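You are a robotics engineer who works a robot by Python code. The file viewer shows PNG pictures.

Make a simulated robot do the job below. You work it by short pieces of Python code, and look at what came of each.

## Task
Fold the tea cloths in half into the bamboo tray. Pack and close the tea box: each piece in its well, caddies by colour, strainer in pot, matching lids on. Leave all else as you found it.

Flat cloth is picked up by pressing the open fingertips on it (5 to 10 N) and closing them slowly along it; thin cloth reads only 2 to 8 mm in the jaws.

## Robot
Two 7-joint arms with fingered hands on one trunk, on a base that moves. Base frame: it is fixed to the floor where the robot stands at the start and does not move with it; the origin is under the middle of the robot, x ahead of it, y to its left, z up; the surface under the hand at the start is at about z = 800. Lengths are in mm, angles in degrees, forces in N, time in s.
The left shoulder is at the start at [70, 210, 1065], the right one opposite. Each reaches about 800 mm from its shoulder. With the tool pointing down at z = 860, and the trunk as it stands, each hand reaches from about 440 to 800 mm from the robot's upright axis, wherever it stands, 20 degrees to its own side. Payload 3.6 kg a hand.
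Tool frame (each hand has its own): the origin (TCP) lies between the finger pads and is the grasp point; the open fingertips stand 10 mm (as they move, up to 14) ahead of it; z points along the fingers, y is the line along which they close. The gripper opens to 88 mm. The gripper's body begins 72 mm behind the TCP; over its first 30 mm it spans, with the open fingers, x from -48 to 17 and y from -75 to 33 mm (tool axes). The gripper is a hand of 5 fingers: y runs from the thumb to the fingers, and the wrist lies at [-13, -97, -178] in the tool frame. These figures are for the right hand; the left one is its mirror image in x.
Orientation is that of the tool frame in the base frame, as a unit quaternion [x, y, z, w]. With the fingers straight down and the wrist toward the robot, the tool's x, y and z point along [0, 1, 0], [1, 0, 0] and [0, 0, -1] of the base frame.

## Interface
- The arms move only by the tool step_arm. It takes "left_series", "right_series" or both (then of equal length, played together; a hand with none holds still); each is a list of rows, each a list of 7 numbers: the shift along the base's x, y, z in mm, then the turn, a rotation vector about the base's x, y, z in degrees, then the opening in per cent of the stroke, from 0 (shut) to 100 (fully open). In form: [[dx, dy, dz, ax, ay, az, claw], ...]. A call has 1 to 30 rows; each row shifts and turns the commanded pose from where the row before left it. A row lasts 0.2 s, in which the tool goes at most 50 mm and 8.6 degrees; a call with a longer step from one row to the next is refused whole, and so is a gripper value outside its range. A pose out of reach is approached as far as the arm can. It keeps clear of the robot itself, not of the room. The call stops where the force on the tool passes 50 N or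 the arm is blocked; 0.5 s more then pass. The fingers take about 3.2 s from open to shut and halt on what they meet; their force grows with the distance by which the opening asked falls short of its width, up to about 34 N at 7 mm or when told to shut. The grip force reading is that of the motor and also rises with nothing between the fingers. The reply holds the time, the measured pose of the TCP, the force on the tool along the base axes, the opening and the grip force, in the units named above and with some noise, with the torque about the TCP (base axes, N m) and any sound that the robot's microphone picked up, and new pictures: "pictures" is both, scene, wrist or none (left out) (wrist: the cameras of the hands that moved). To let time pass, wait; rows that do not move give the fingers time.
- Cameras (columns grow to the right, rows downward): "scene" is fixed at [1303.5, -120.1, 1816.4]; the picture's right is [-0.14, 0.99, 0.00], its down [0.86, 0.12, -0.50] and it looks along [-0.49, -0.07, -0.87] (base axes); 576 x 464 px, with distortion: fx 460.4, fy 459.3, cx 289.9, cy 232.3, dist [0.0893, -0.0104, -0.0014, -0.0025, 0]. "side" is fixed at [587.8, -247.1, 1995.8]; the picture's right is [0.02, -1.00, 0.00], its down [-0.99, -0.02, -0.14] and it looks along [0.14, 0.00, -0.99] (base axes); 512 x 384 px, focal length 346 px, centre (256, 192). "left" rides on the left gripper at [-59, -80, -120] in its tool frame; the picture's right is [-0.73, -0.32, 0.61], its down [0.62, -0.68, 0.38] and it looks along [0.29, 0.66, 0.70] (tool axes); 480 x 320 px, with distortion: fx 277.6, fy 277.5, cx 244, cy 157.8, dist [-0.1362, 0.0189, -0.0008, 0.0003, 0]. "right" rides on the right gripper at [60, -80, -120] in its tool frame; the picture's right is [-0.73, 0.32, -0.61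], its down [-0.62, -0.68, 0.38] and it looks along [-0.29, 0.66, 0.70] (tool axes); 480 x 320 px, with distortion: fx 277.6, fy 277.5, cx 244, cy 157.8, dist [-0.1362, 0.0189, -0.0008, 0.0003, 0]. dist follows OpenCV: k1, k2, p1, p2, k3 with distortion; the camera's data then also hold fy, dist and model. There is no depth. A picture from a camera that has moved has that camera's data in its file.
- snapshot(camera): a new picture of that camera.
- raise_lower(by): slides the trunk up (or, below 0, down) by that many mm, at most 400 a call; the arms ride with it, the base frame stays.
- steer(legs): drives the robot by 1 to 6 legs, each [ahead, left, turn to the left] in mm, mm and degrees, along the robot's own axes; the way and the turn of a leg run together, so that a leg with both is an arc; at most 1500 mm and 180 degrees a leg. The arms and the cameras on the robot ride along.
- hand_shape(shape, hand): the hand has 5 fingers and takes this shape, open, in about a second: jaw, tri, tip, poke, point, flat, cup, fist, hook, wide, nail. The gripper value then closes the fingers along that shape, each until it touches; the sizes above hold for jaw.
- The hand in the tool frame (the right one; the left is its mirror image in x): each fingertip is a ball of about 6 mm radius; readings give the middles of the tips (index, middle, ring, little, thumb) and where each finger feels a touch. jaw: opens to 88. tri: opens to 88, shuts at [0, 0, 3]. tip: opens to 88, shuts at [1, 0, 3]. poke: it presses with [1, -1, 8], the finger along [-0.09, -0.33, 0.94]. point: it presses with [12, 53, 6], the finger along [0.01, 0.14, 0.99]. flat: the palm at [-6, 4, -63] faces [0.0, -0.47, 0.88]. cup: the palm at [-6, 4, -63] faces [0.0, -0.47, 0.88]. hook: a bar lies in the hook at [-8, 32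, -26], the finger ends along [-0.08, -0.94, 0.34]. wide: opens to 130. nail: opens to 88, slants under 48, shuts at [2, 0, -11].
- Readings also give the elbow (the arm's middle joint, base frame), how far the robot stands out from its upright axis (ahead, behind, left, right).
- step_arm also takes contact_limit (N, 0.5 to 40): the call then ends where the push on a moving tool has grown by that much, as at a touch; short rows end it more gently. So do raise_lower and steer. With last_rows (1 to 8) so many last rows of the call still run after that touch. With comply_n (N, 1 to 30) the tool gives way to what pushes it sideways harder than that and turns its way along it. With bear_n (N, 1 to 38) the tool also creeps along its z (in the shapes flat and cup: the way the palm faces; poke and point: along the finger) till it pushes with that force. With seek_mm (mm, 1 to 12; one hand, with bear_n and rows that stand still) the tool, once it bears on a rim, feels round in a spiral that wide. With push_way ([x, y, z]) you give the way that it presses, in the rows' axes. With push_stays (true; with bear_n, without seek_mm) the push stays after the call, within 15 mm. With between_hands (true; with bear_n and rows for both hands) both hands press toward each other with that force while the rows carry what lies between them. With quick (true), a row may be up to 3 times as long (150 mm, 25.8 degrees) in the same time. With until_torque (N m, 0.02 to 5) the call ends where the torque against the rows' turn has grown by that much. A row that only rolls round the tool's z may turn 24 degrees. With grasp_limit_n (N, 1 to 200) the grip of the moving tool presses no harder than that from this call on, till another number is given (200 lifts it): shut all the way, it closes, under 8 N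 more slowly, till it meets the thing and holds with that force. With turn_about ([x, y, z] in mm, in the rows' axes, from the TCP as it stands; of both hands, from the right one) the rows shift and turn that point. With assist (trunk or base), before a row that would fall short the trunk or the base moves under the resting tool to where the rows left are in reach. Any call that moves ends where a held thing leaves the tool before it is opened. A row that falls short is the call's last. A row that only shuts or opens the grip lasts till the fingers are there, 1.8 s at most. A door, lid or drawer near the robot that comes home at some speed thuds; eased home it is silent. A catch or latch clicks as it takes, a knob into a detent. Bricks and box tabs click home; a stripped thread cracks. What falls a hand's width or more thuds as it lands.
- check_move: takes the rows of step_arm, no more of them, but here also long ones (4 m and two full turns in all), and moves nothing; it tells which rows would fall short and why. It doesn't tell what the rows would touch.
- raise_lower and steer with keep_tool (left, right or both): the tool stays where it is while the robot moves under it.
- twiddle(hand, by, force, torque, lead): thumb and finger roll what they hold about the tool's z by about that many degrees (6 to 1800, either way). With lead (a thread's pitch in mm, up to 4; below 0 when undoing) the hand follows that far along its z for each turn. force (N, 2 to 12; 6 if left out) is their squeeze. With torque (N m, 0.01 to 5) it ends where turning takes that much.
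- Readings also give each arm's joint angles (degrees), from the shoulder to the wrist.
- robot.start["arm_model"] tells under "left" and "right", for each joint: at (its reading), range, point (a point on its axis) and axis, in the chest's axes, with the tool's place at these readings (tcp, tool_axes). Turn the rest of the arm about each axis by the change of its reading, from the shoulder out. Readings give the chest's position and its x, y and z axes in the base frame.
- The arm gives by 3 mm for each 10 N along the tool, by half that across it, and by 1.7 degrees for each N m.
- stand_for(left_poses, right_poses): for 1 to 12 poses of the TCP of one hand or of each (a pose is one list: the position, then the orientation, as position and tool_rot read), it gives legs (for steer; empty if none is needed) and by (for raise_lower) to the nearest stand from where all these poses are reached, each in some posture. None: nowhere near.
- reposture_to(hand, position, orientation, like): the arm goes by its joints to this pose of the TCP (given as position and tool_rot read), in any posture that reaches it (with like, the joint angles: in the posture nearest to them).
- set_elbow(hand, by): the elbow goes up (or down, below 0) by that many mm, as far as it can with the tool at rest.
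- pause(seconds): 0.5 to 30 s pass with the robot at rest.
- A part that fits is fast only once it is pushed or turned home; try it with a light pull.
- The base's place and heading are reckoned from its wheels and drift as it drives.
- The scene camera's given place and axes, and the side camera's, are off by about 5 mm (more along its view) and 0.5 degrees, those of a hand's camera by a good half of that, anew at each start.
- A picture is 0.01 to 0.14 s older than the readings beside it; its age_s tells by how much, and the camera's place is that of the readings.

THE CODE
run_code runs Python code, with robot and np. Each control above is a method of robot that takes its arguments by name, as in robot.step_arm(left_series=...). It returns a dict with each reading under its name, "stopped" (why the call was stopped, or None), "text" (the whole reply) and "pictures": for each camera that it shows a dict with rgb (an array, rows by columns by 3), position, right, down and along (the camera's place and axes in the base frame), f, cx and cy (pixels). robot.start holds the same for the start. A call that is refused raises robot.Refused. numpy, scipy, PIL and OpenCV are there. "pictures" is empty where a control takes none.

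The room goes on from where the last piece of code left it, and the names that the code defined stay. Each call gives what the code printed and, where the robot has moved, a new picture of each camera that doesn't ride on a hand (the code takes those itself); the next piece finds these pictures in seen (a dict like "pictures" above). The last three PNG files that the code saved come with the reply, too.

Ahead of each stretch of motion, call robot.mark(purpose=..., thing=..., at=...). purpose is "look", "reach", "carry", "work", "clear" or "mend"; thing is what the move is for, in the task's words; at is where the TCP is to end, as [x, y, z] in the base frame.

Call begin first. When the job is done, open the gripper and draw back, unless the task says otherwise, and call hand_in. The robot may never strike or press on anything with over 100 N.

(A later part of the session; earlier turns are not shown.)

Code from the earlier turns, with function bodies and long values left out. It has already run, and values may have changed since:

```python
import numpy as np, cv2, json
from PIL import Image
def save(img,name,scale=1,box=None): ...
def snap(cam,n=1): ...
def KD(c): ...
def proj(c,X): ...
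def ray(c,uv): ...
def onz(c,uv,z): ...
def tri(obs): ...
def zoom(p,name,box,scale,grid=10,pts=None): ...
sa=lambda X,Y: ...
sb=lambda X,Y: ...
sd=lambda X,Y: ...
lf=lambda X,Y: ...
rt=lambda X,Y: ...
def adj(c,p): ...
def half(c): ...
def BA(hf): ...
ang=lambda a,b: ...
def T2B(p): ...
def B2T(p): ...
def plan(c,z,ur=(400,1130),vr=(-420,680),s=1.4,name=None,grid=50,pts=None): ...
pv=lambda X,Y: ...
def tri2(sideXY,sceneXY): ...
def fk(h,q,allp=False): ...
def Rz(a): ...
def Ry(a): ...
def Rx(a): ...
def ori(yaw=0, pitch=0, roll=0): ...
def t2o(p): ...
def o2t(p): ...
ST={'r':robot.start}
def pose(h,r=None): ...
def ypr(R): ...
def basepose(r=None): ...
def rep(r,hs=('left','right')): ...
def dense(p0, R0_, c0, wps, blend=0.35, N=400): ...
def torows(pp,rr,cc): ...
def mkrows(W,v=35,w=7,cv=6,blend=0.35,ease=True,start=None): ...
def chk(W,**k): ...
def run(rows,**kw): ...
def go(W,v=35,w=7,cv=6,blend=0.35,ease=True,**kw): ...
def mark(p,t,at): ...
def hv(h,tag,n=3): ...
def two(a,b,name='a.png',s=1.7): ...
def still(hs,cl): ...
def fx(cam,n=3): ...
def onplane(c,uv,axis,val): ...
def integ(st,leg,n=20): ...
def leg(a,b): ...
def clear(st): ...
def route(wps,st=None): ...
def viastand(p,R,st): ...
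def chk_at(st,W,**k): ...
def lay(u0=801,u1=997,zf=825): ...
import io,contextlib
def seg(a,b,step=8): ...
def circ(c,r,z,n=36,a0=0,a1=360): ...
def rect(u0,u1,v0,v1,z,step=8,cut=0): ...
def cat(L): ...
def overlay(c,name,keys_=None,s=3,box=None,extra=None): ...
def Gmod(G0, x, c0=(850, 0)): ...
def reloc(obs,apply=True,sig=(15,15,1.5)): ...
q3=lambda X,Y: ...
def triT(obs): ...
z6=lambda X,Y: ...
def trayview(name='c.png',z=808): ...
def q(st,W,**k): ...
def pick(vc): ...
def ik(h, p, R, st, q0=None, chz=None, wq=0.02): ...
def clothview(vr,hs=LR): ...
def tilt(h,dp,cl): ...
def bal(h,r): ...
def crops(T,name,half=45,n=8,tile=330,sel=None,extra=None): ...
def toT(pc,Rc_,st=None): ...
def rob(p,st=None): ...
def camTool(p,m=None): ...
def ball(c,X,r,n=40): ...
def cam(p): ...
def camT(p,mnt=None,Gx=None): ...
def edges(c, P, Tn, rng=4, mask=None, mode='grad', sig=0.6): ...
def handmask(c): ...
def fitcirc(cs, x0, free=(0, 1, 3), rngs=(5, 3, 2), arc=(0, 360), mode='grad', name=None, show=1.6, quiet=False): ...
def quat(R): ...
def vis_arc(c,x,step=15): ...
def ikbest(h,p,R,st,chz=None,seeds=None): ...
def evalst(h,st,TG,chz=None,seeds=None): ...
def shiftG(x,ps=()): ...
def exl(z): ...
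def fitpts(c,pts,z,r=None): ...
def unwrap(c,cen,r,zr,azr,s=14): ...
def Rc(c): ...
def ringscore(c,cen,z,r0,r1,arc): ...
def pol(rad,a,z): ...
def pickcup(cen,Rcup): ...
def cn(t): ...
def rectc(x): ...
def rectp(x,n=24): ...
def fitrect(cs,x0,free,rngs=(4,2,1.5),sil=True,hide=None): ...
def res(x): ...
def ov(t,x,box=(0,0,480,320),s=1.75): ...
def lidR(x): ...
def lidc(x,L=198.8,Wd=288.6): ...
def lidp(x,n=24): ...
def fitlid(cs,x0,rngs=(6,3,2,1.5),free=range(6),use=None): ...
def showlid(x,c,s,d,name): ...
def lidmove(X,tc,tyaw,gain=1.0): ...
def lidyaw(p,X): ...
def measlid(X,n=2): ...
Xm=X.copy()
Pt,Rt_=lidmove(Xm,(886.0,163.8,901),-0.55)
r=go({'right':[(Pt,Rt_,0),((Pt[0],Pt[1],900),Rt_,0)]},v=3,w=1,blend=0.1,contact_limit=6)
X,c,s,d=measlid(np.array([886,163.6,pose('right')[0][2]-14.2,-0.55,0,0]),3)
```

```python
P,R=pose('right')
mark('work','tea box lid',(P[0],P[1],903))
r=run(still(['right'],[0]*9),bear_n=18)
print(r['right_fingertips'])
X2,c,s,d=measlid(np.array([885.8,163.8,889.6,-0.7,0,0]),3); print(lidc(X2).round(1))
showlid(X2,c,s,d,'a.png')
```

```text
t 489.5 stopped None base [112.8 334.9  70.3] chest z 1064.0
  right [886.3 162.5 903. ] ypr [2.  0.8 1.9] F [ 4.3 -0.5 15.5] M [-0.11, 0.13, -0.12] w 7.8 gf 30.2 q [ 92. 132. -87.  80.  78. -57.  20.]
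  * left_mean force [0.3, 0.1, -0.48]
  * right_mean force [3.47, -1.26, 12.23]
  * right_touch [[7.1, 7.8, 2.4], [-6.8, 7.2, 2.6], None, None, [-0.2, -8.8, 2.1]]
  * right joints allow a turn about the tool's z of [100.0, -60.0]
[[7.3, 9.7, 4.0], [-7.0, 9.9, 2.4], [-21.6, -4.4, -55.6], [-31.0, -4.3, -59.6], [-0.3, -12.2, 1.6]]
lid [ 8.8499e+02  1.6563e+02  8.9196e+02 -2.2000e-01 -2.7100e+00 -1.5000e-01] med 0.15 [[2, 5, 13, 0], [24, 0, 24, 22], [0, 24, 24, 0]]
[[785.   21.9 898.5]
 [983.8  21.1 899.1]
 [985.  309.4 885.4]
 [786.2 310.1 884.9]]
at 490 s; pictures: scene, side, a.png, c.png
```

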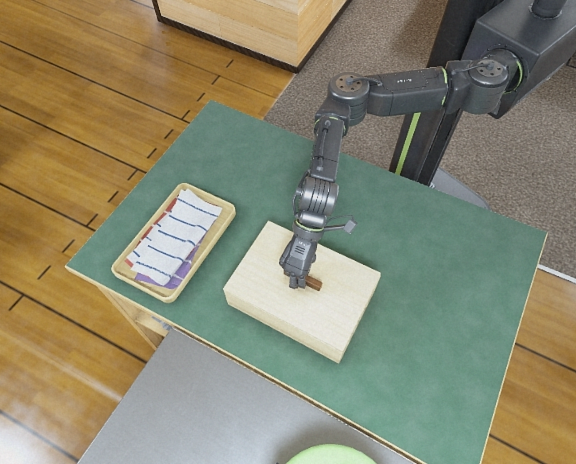

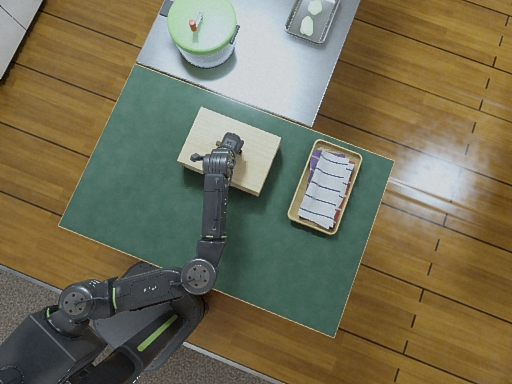

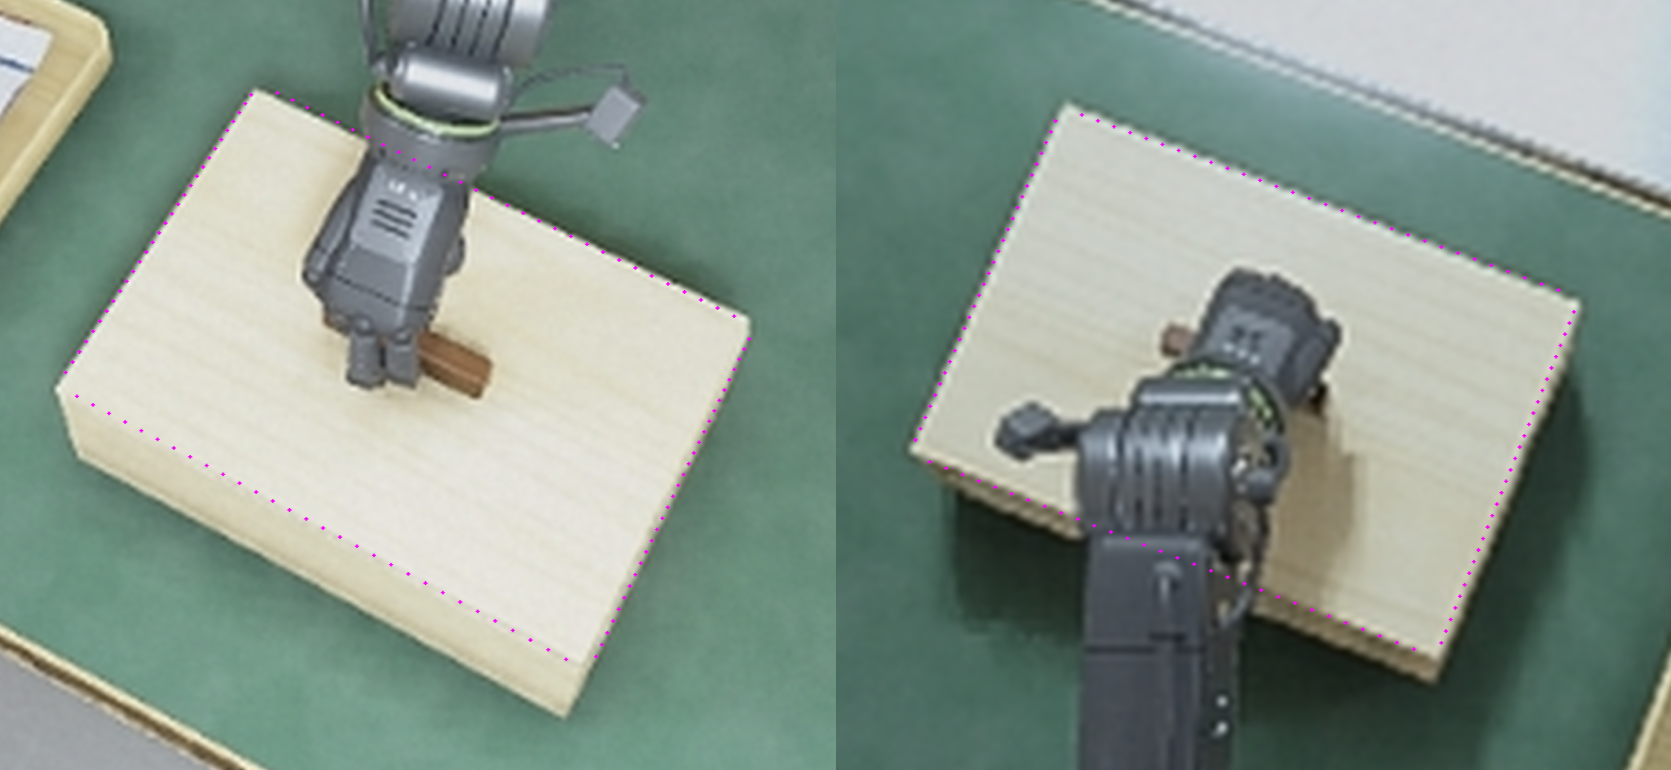

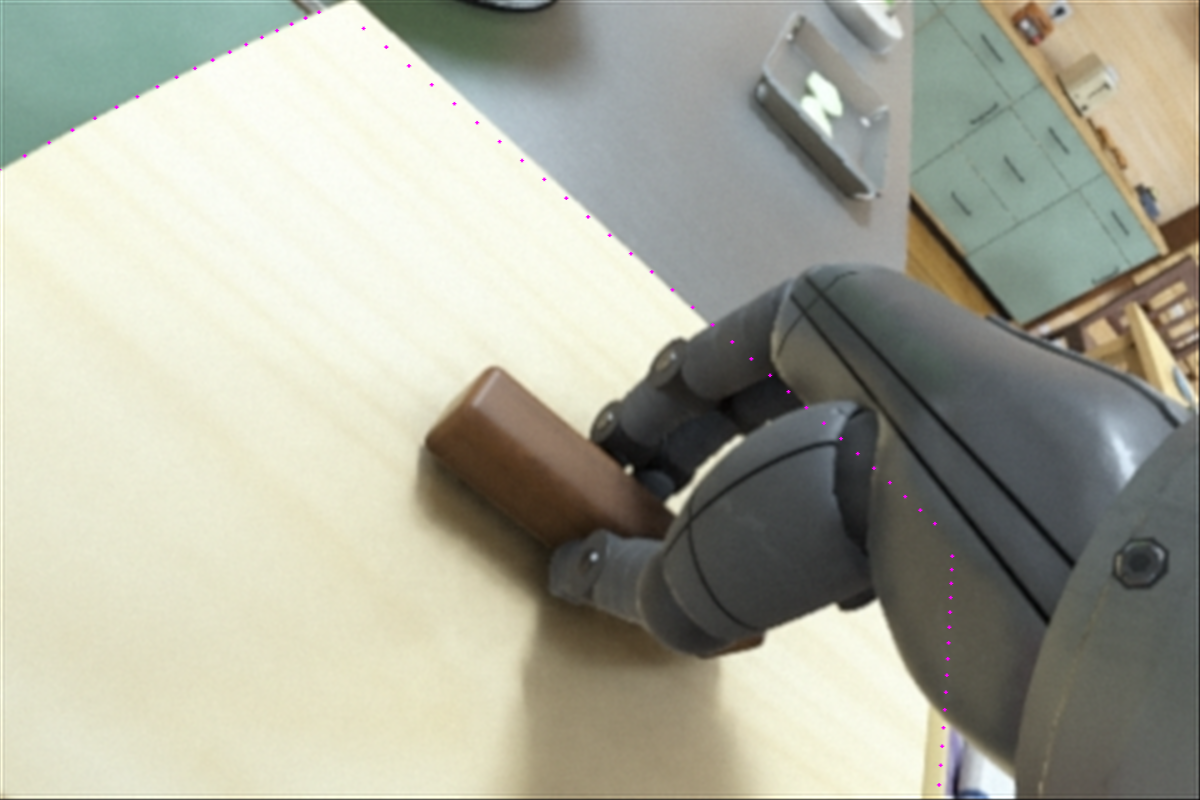

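```python
mark('clear','tea box lid',(715,215,960))
r=run({'right':[[0,0,4.5,0,0,0,0],[0,0,3.5,0,0,0,0]]})
r=run(still(['right'],[55]))
P,R=pose('right')
W={'right':[((P[0],P[1],958),ori(2),75),((715,215,960),ori(0),100)]}
rr=chk(W,v=28,blend=0.4)
if 'every row is in reach' in rr['text']:
    r=go(W,v=28,blend=0.4)
    p=hv('right','final',4); c=cam(p); zoom(c,'c.png',(0,0,480,320),3,20)
    s=fx('scene',8); d=fx('side',8)
    a=zoom(s,None,(210,200,400,375),4.4,0); b=zoom(d,None,(165,90,295,210),6.43,0); h=min(a.shape[0],b.shape[0]); Image.fromarray(np.hstack([a[:h],b[:h]])).save('a.png')
```

```text
t 490.3 stopped None base [112.8 334.9  70.3] chest z 1063.8
  right [886.4 162.8 904. ] ypr [2.  0.4 2. ] F [0.9 1.  0.1] M [-0.01, 0.03, -0.01] w 8.0 gf 30.1 q [ 91. 132. -87.  81.  78. -58.  20.]
  * right_touch [[7.8, 8.0, 1.6], [-8.8, 7.1, 3.4], None, None, [-0.3, -9.5, 1.6]]
  * right joints allow a turn about the tool's z of [100.0, -60.0]
t 492.8 stopped None base [112.8 334.9  70.3] chest z 1063.9
  right [886.6 163.2 903.1] ypr [2.  0.4 2. ] F [ 0.4 -0.3  0.7] M [-0.03, 0.01, -0.01] w 49.1 gf 0.1 q [ 91. 132. -87.  81.  78. -58.  20.]
  * left_mean force [0.2, -0.29, -0.77]
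  * right_mean force [0.7, 0.09, -0.15]
  * right_touch [None, [-11.1, 29.9, 10.1], None, None, None]
  * right joints allow a turn about the tool's z of [100.0, -60.0]
12 rows: right hand would fall short: row 10, 11, 12 (row 10: joint 2, 6 at its end (1 is at the shoulder); short by 19.0 mm and 0.0 degrees; another posture of the arm reaches the last pose; with assist the robot looks for a place from which the rows are in reach)
right fingertips at the last pose, as now bent (base frame): [[772.0, -56.0, 955.0], [768.0, -69.0, 956.0], [729.0, -69.0, 1005.0], [725.0, -79.0, 1011.0], [713.0, -41.0, 956.0]]
at 493 s; pictures: scene, side
```

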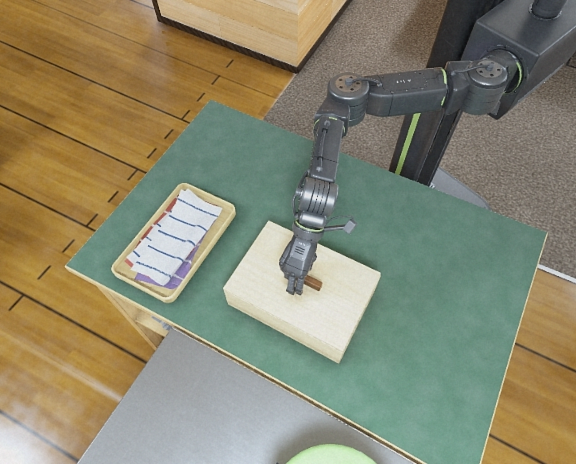

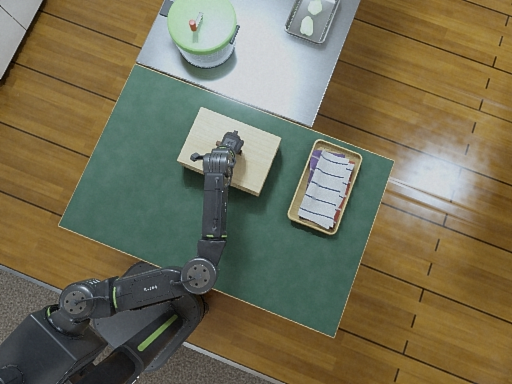

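```python
mark('clear','tea box lid',(705,345,955))
W={'right':[((P[0],P[1],958),ori(3),72),((705,345,955),ori(12),100)]}
rr=chk(W,v=30,blend=0.4)
if 'every row is in reach' in rr['text']:
    r=go(W,v=30,blend=0.4)
    p=hv('right','final',4); c=cam(p)
    s=fx('scene',8); d=fx('side',8)
    a=zoom(s,None,(210,200,400,375),4.4,0); b=zoom(d,None,(165,90,295,210),6.43,0); h=min(a.shape[0],b.shape[0]); Image.fromarray(np.hstack([a[:h],b[:h]])).save('a.png')
    zoom(c,'c.png',(0,0,480,320),3,20)
    Image.fromarray(np.hstack([plan(s,828,(720,1080),(-310,-50),2.6),plan(d,828,(720,1080),(-310,-50),2.6)])).save('b.png')
```

```text
14 rows: every row is in reach
right fingertips at the last pose, as now bent (base frame): [[809.0, 76.0, 951.0], [807.0, 62.0, 952.0], [769.0, 53.0, 1001.0], [768.0, 43.0, 1007.0], [747.0, 78.0, 952.0]]
t 496.0 stopped None base [112.8 334.9  70.3] chest z 1064.7
  right [704.6 345.6 954.8] ypr [11.9  0.3 -0.1] F [ 0.4  0.4 -0.7] M [-0.01, 0.01, -0.01] w 87.0 gf 0.0 q [ 78. 140. -71. 134.  72. -71.  60.]
  * right joints allow a turn about the tool's z of [120.0, -120.0]
at 496 s; pictures: scene, side, a.png, c.png, b.png
```

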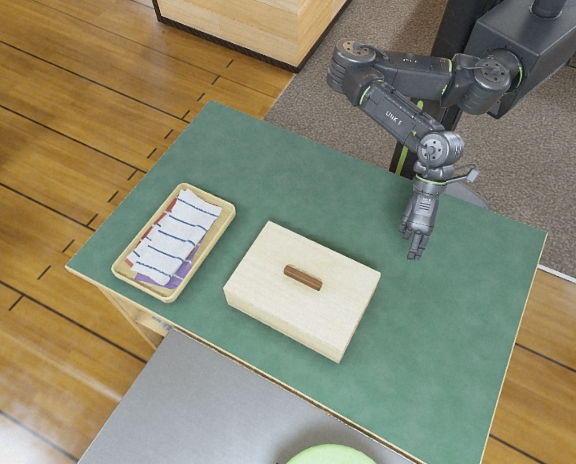

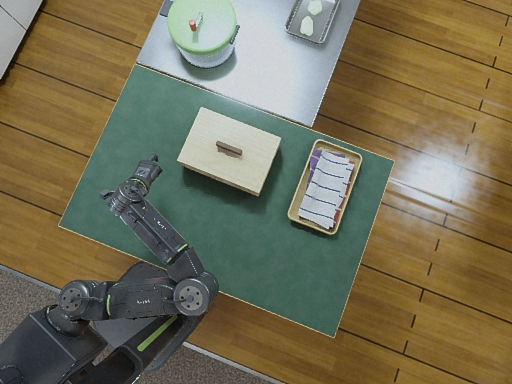

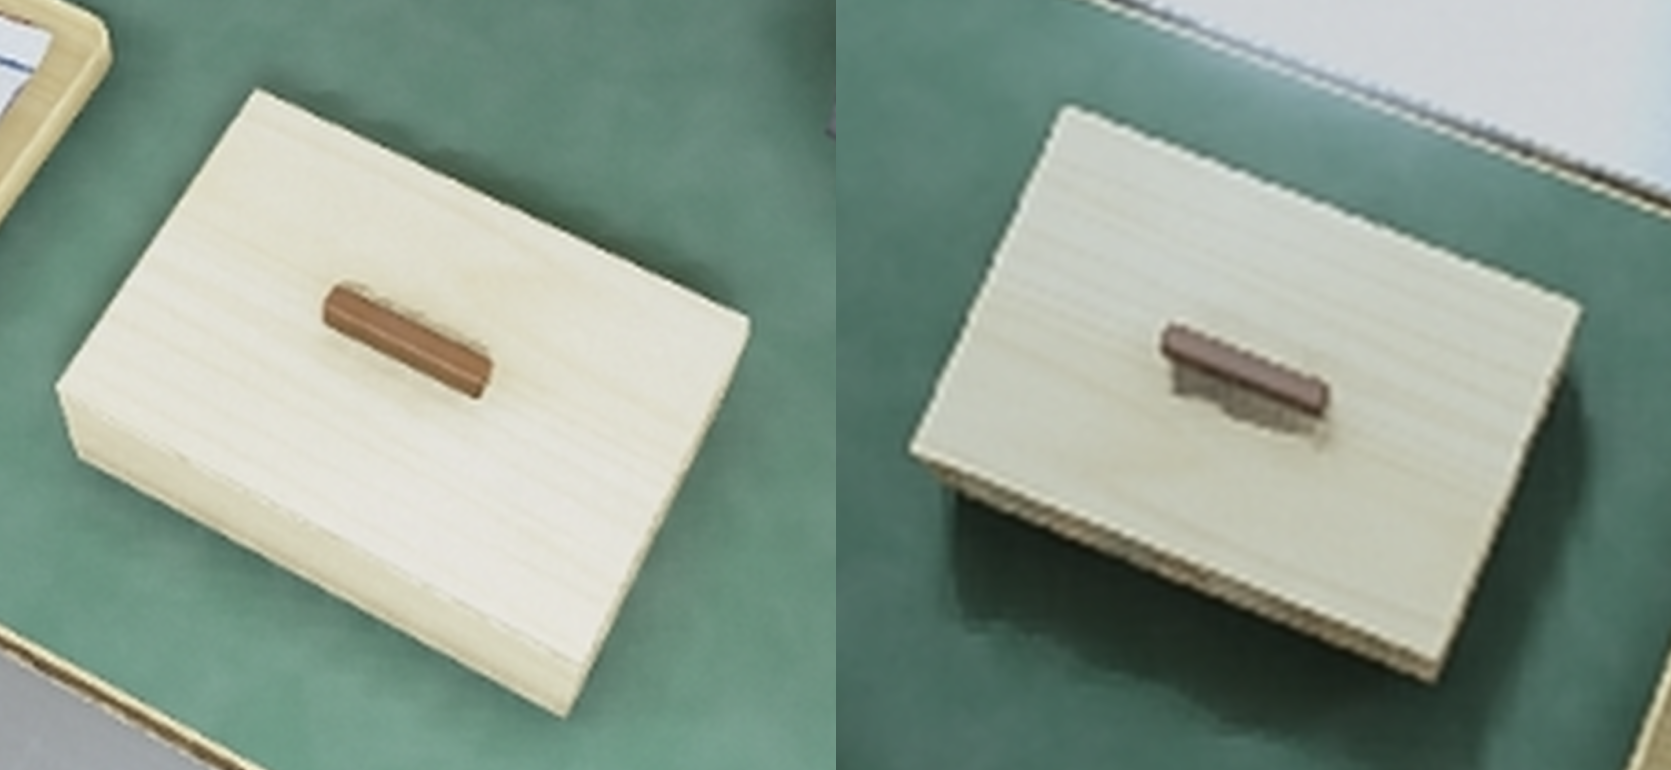

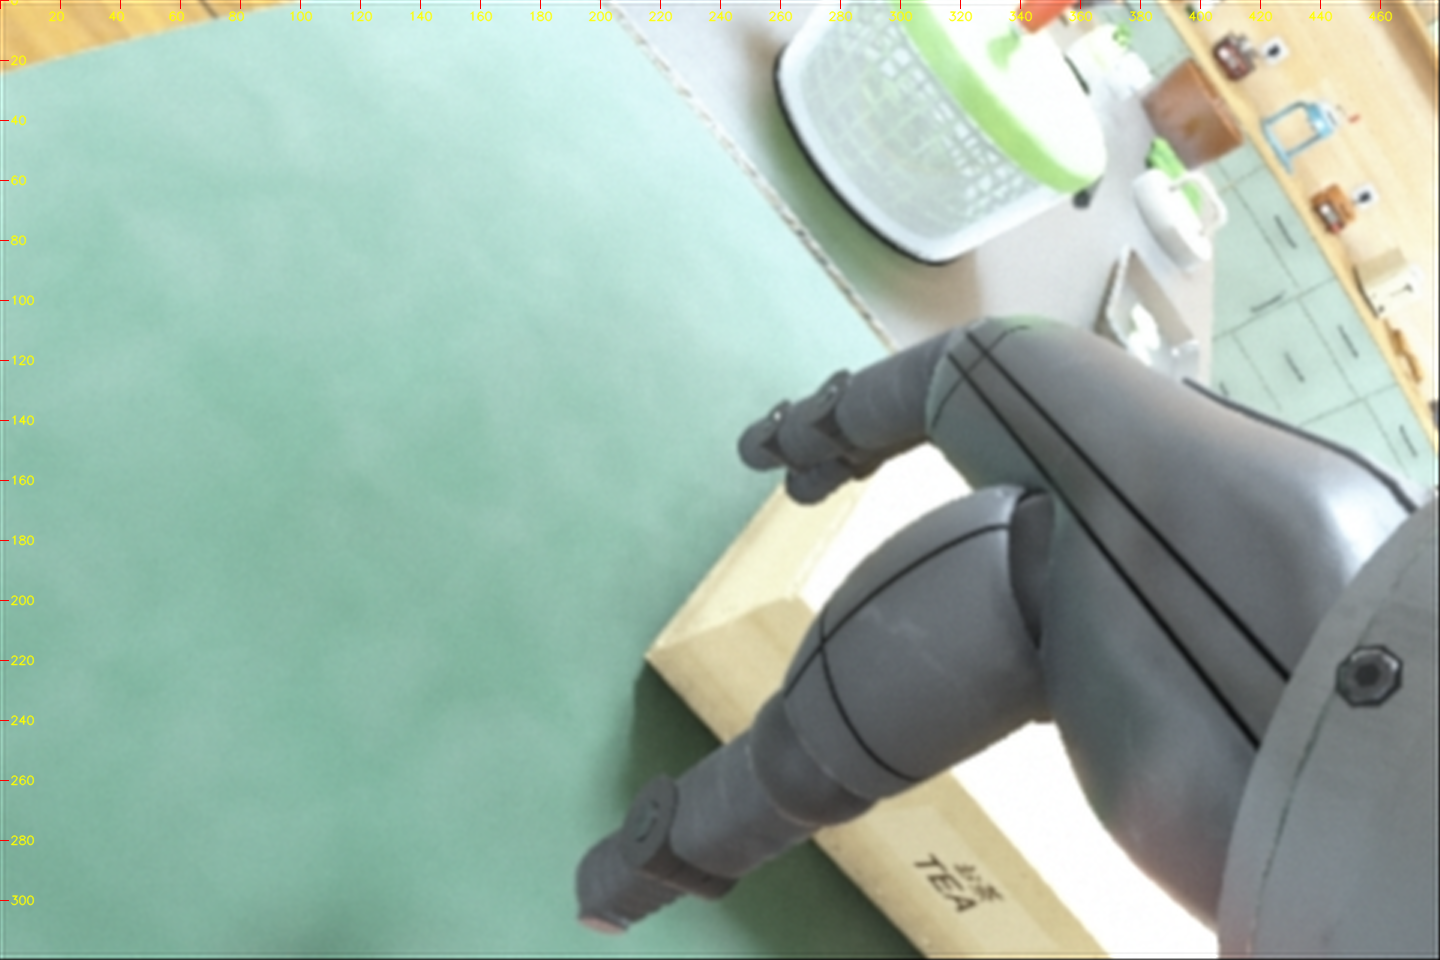

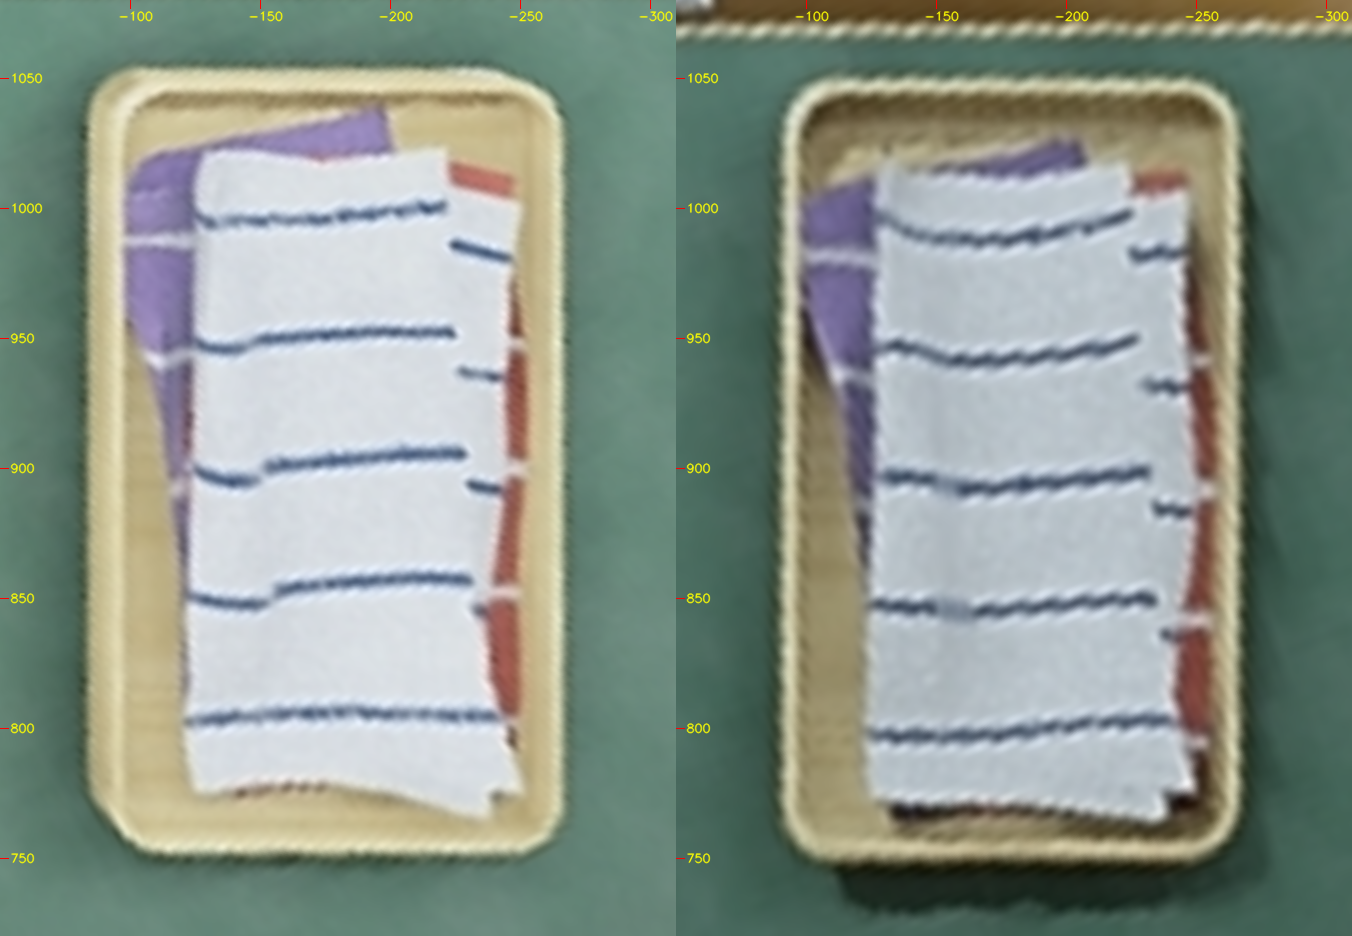

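```python
mark('clear','tea box',pose('left')[0])
r=run(still(['left'],[100,100]))
print(r['left_gripper_width'],r['right_gripper_width'])
```

```text
t 498.7 stopped None base [112.8 334.9  70.3] chest z 1064.7
  left [-52.  860.8 964.9] ypr [70.5 -0.   0. ] F [0. 0. 0.] M [0.02, 0.0, -0.01] w 81.4 gf 0.0 q [ 125.   87. -110.  128.   76.  -74.   44.]
  * left_mean force [0.16, -0.17, -0.72]
  * right_mean force [0.44, -0.1, -0.6]
  * left joints allow a turn about the tool's z of [100.0, -10.0]
81.4 87.0
at 499 s; pictures: scene, side
```

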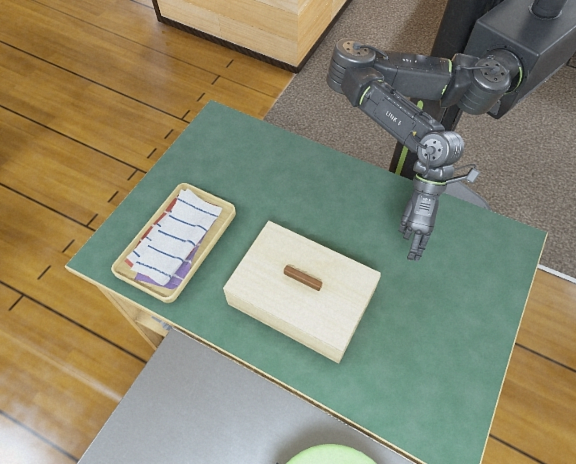

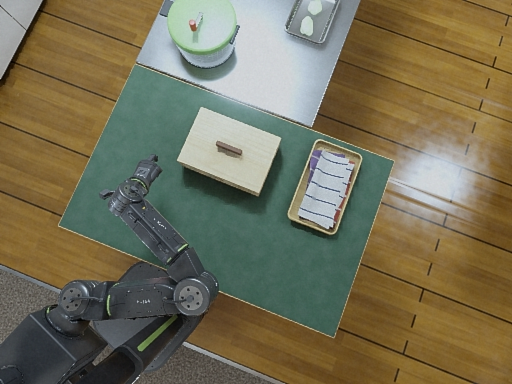

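Request:
hand_in()

```text
Handed in.
```

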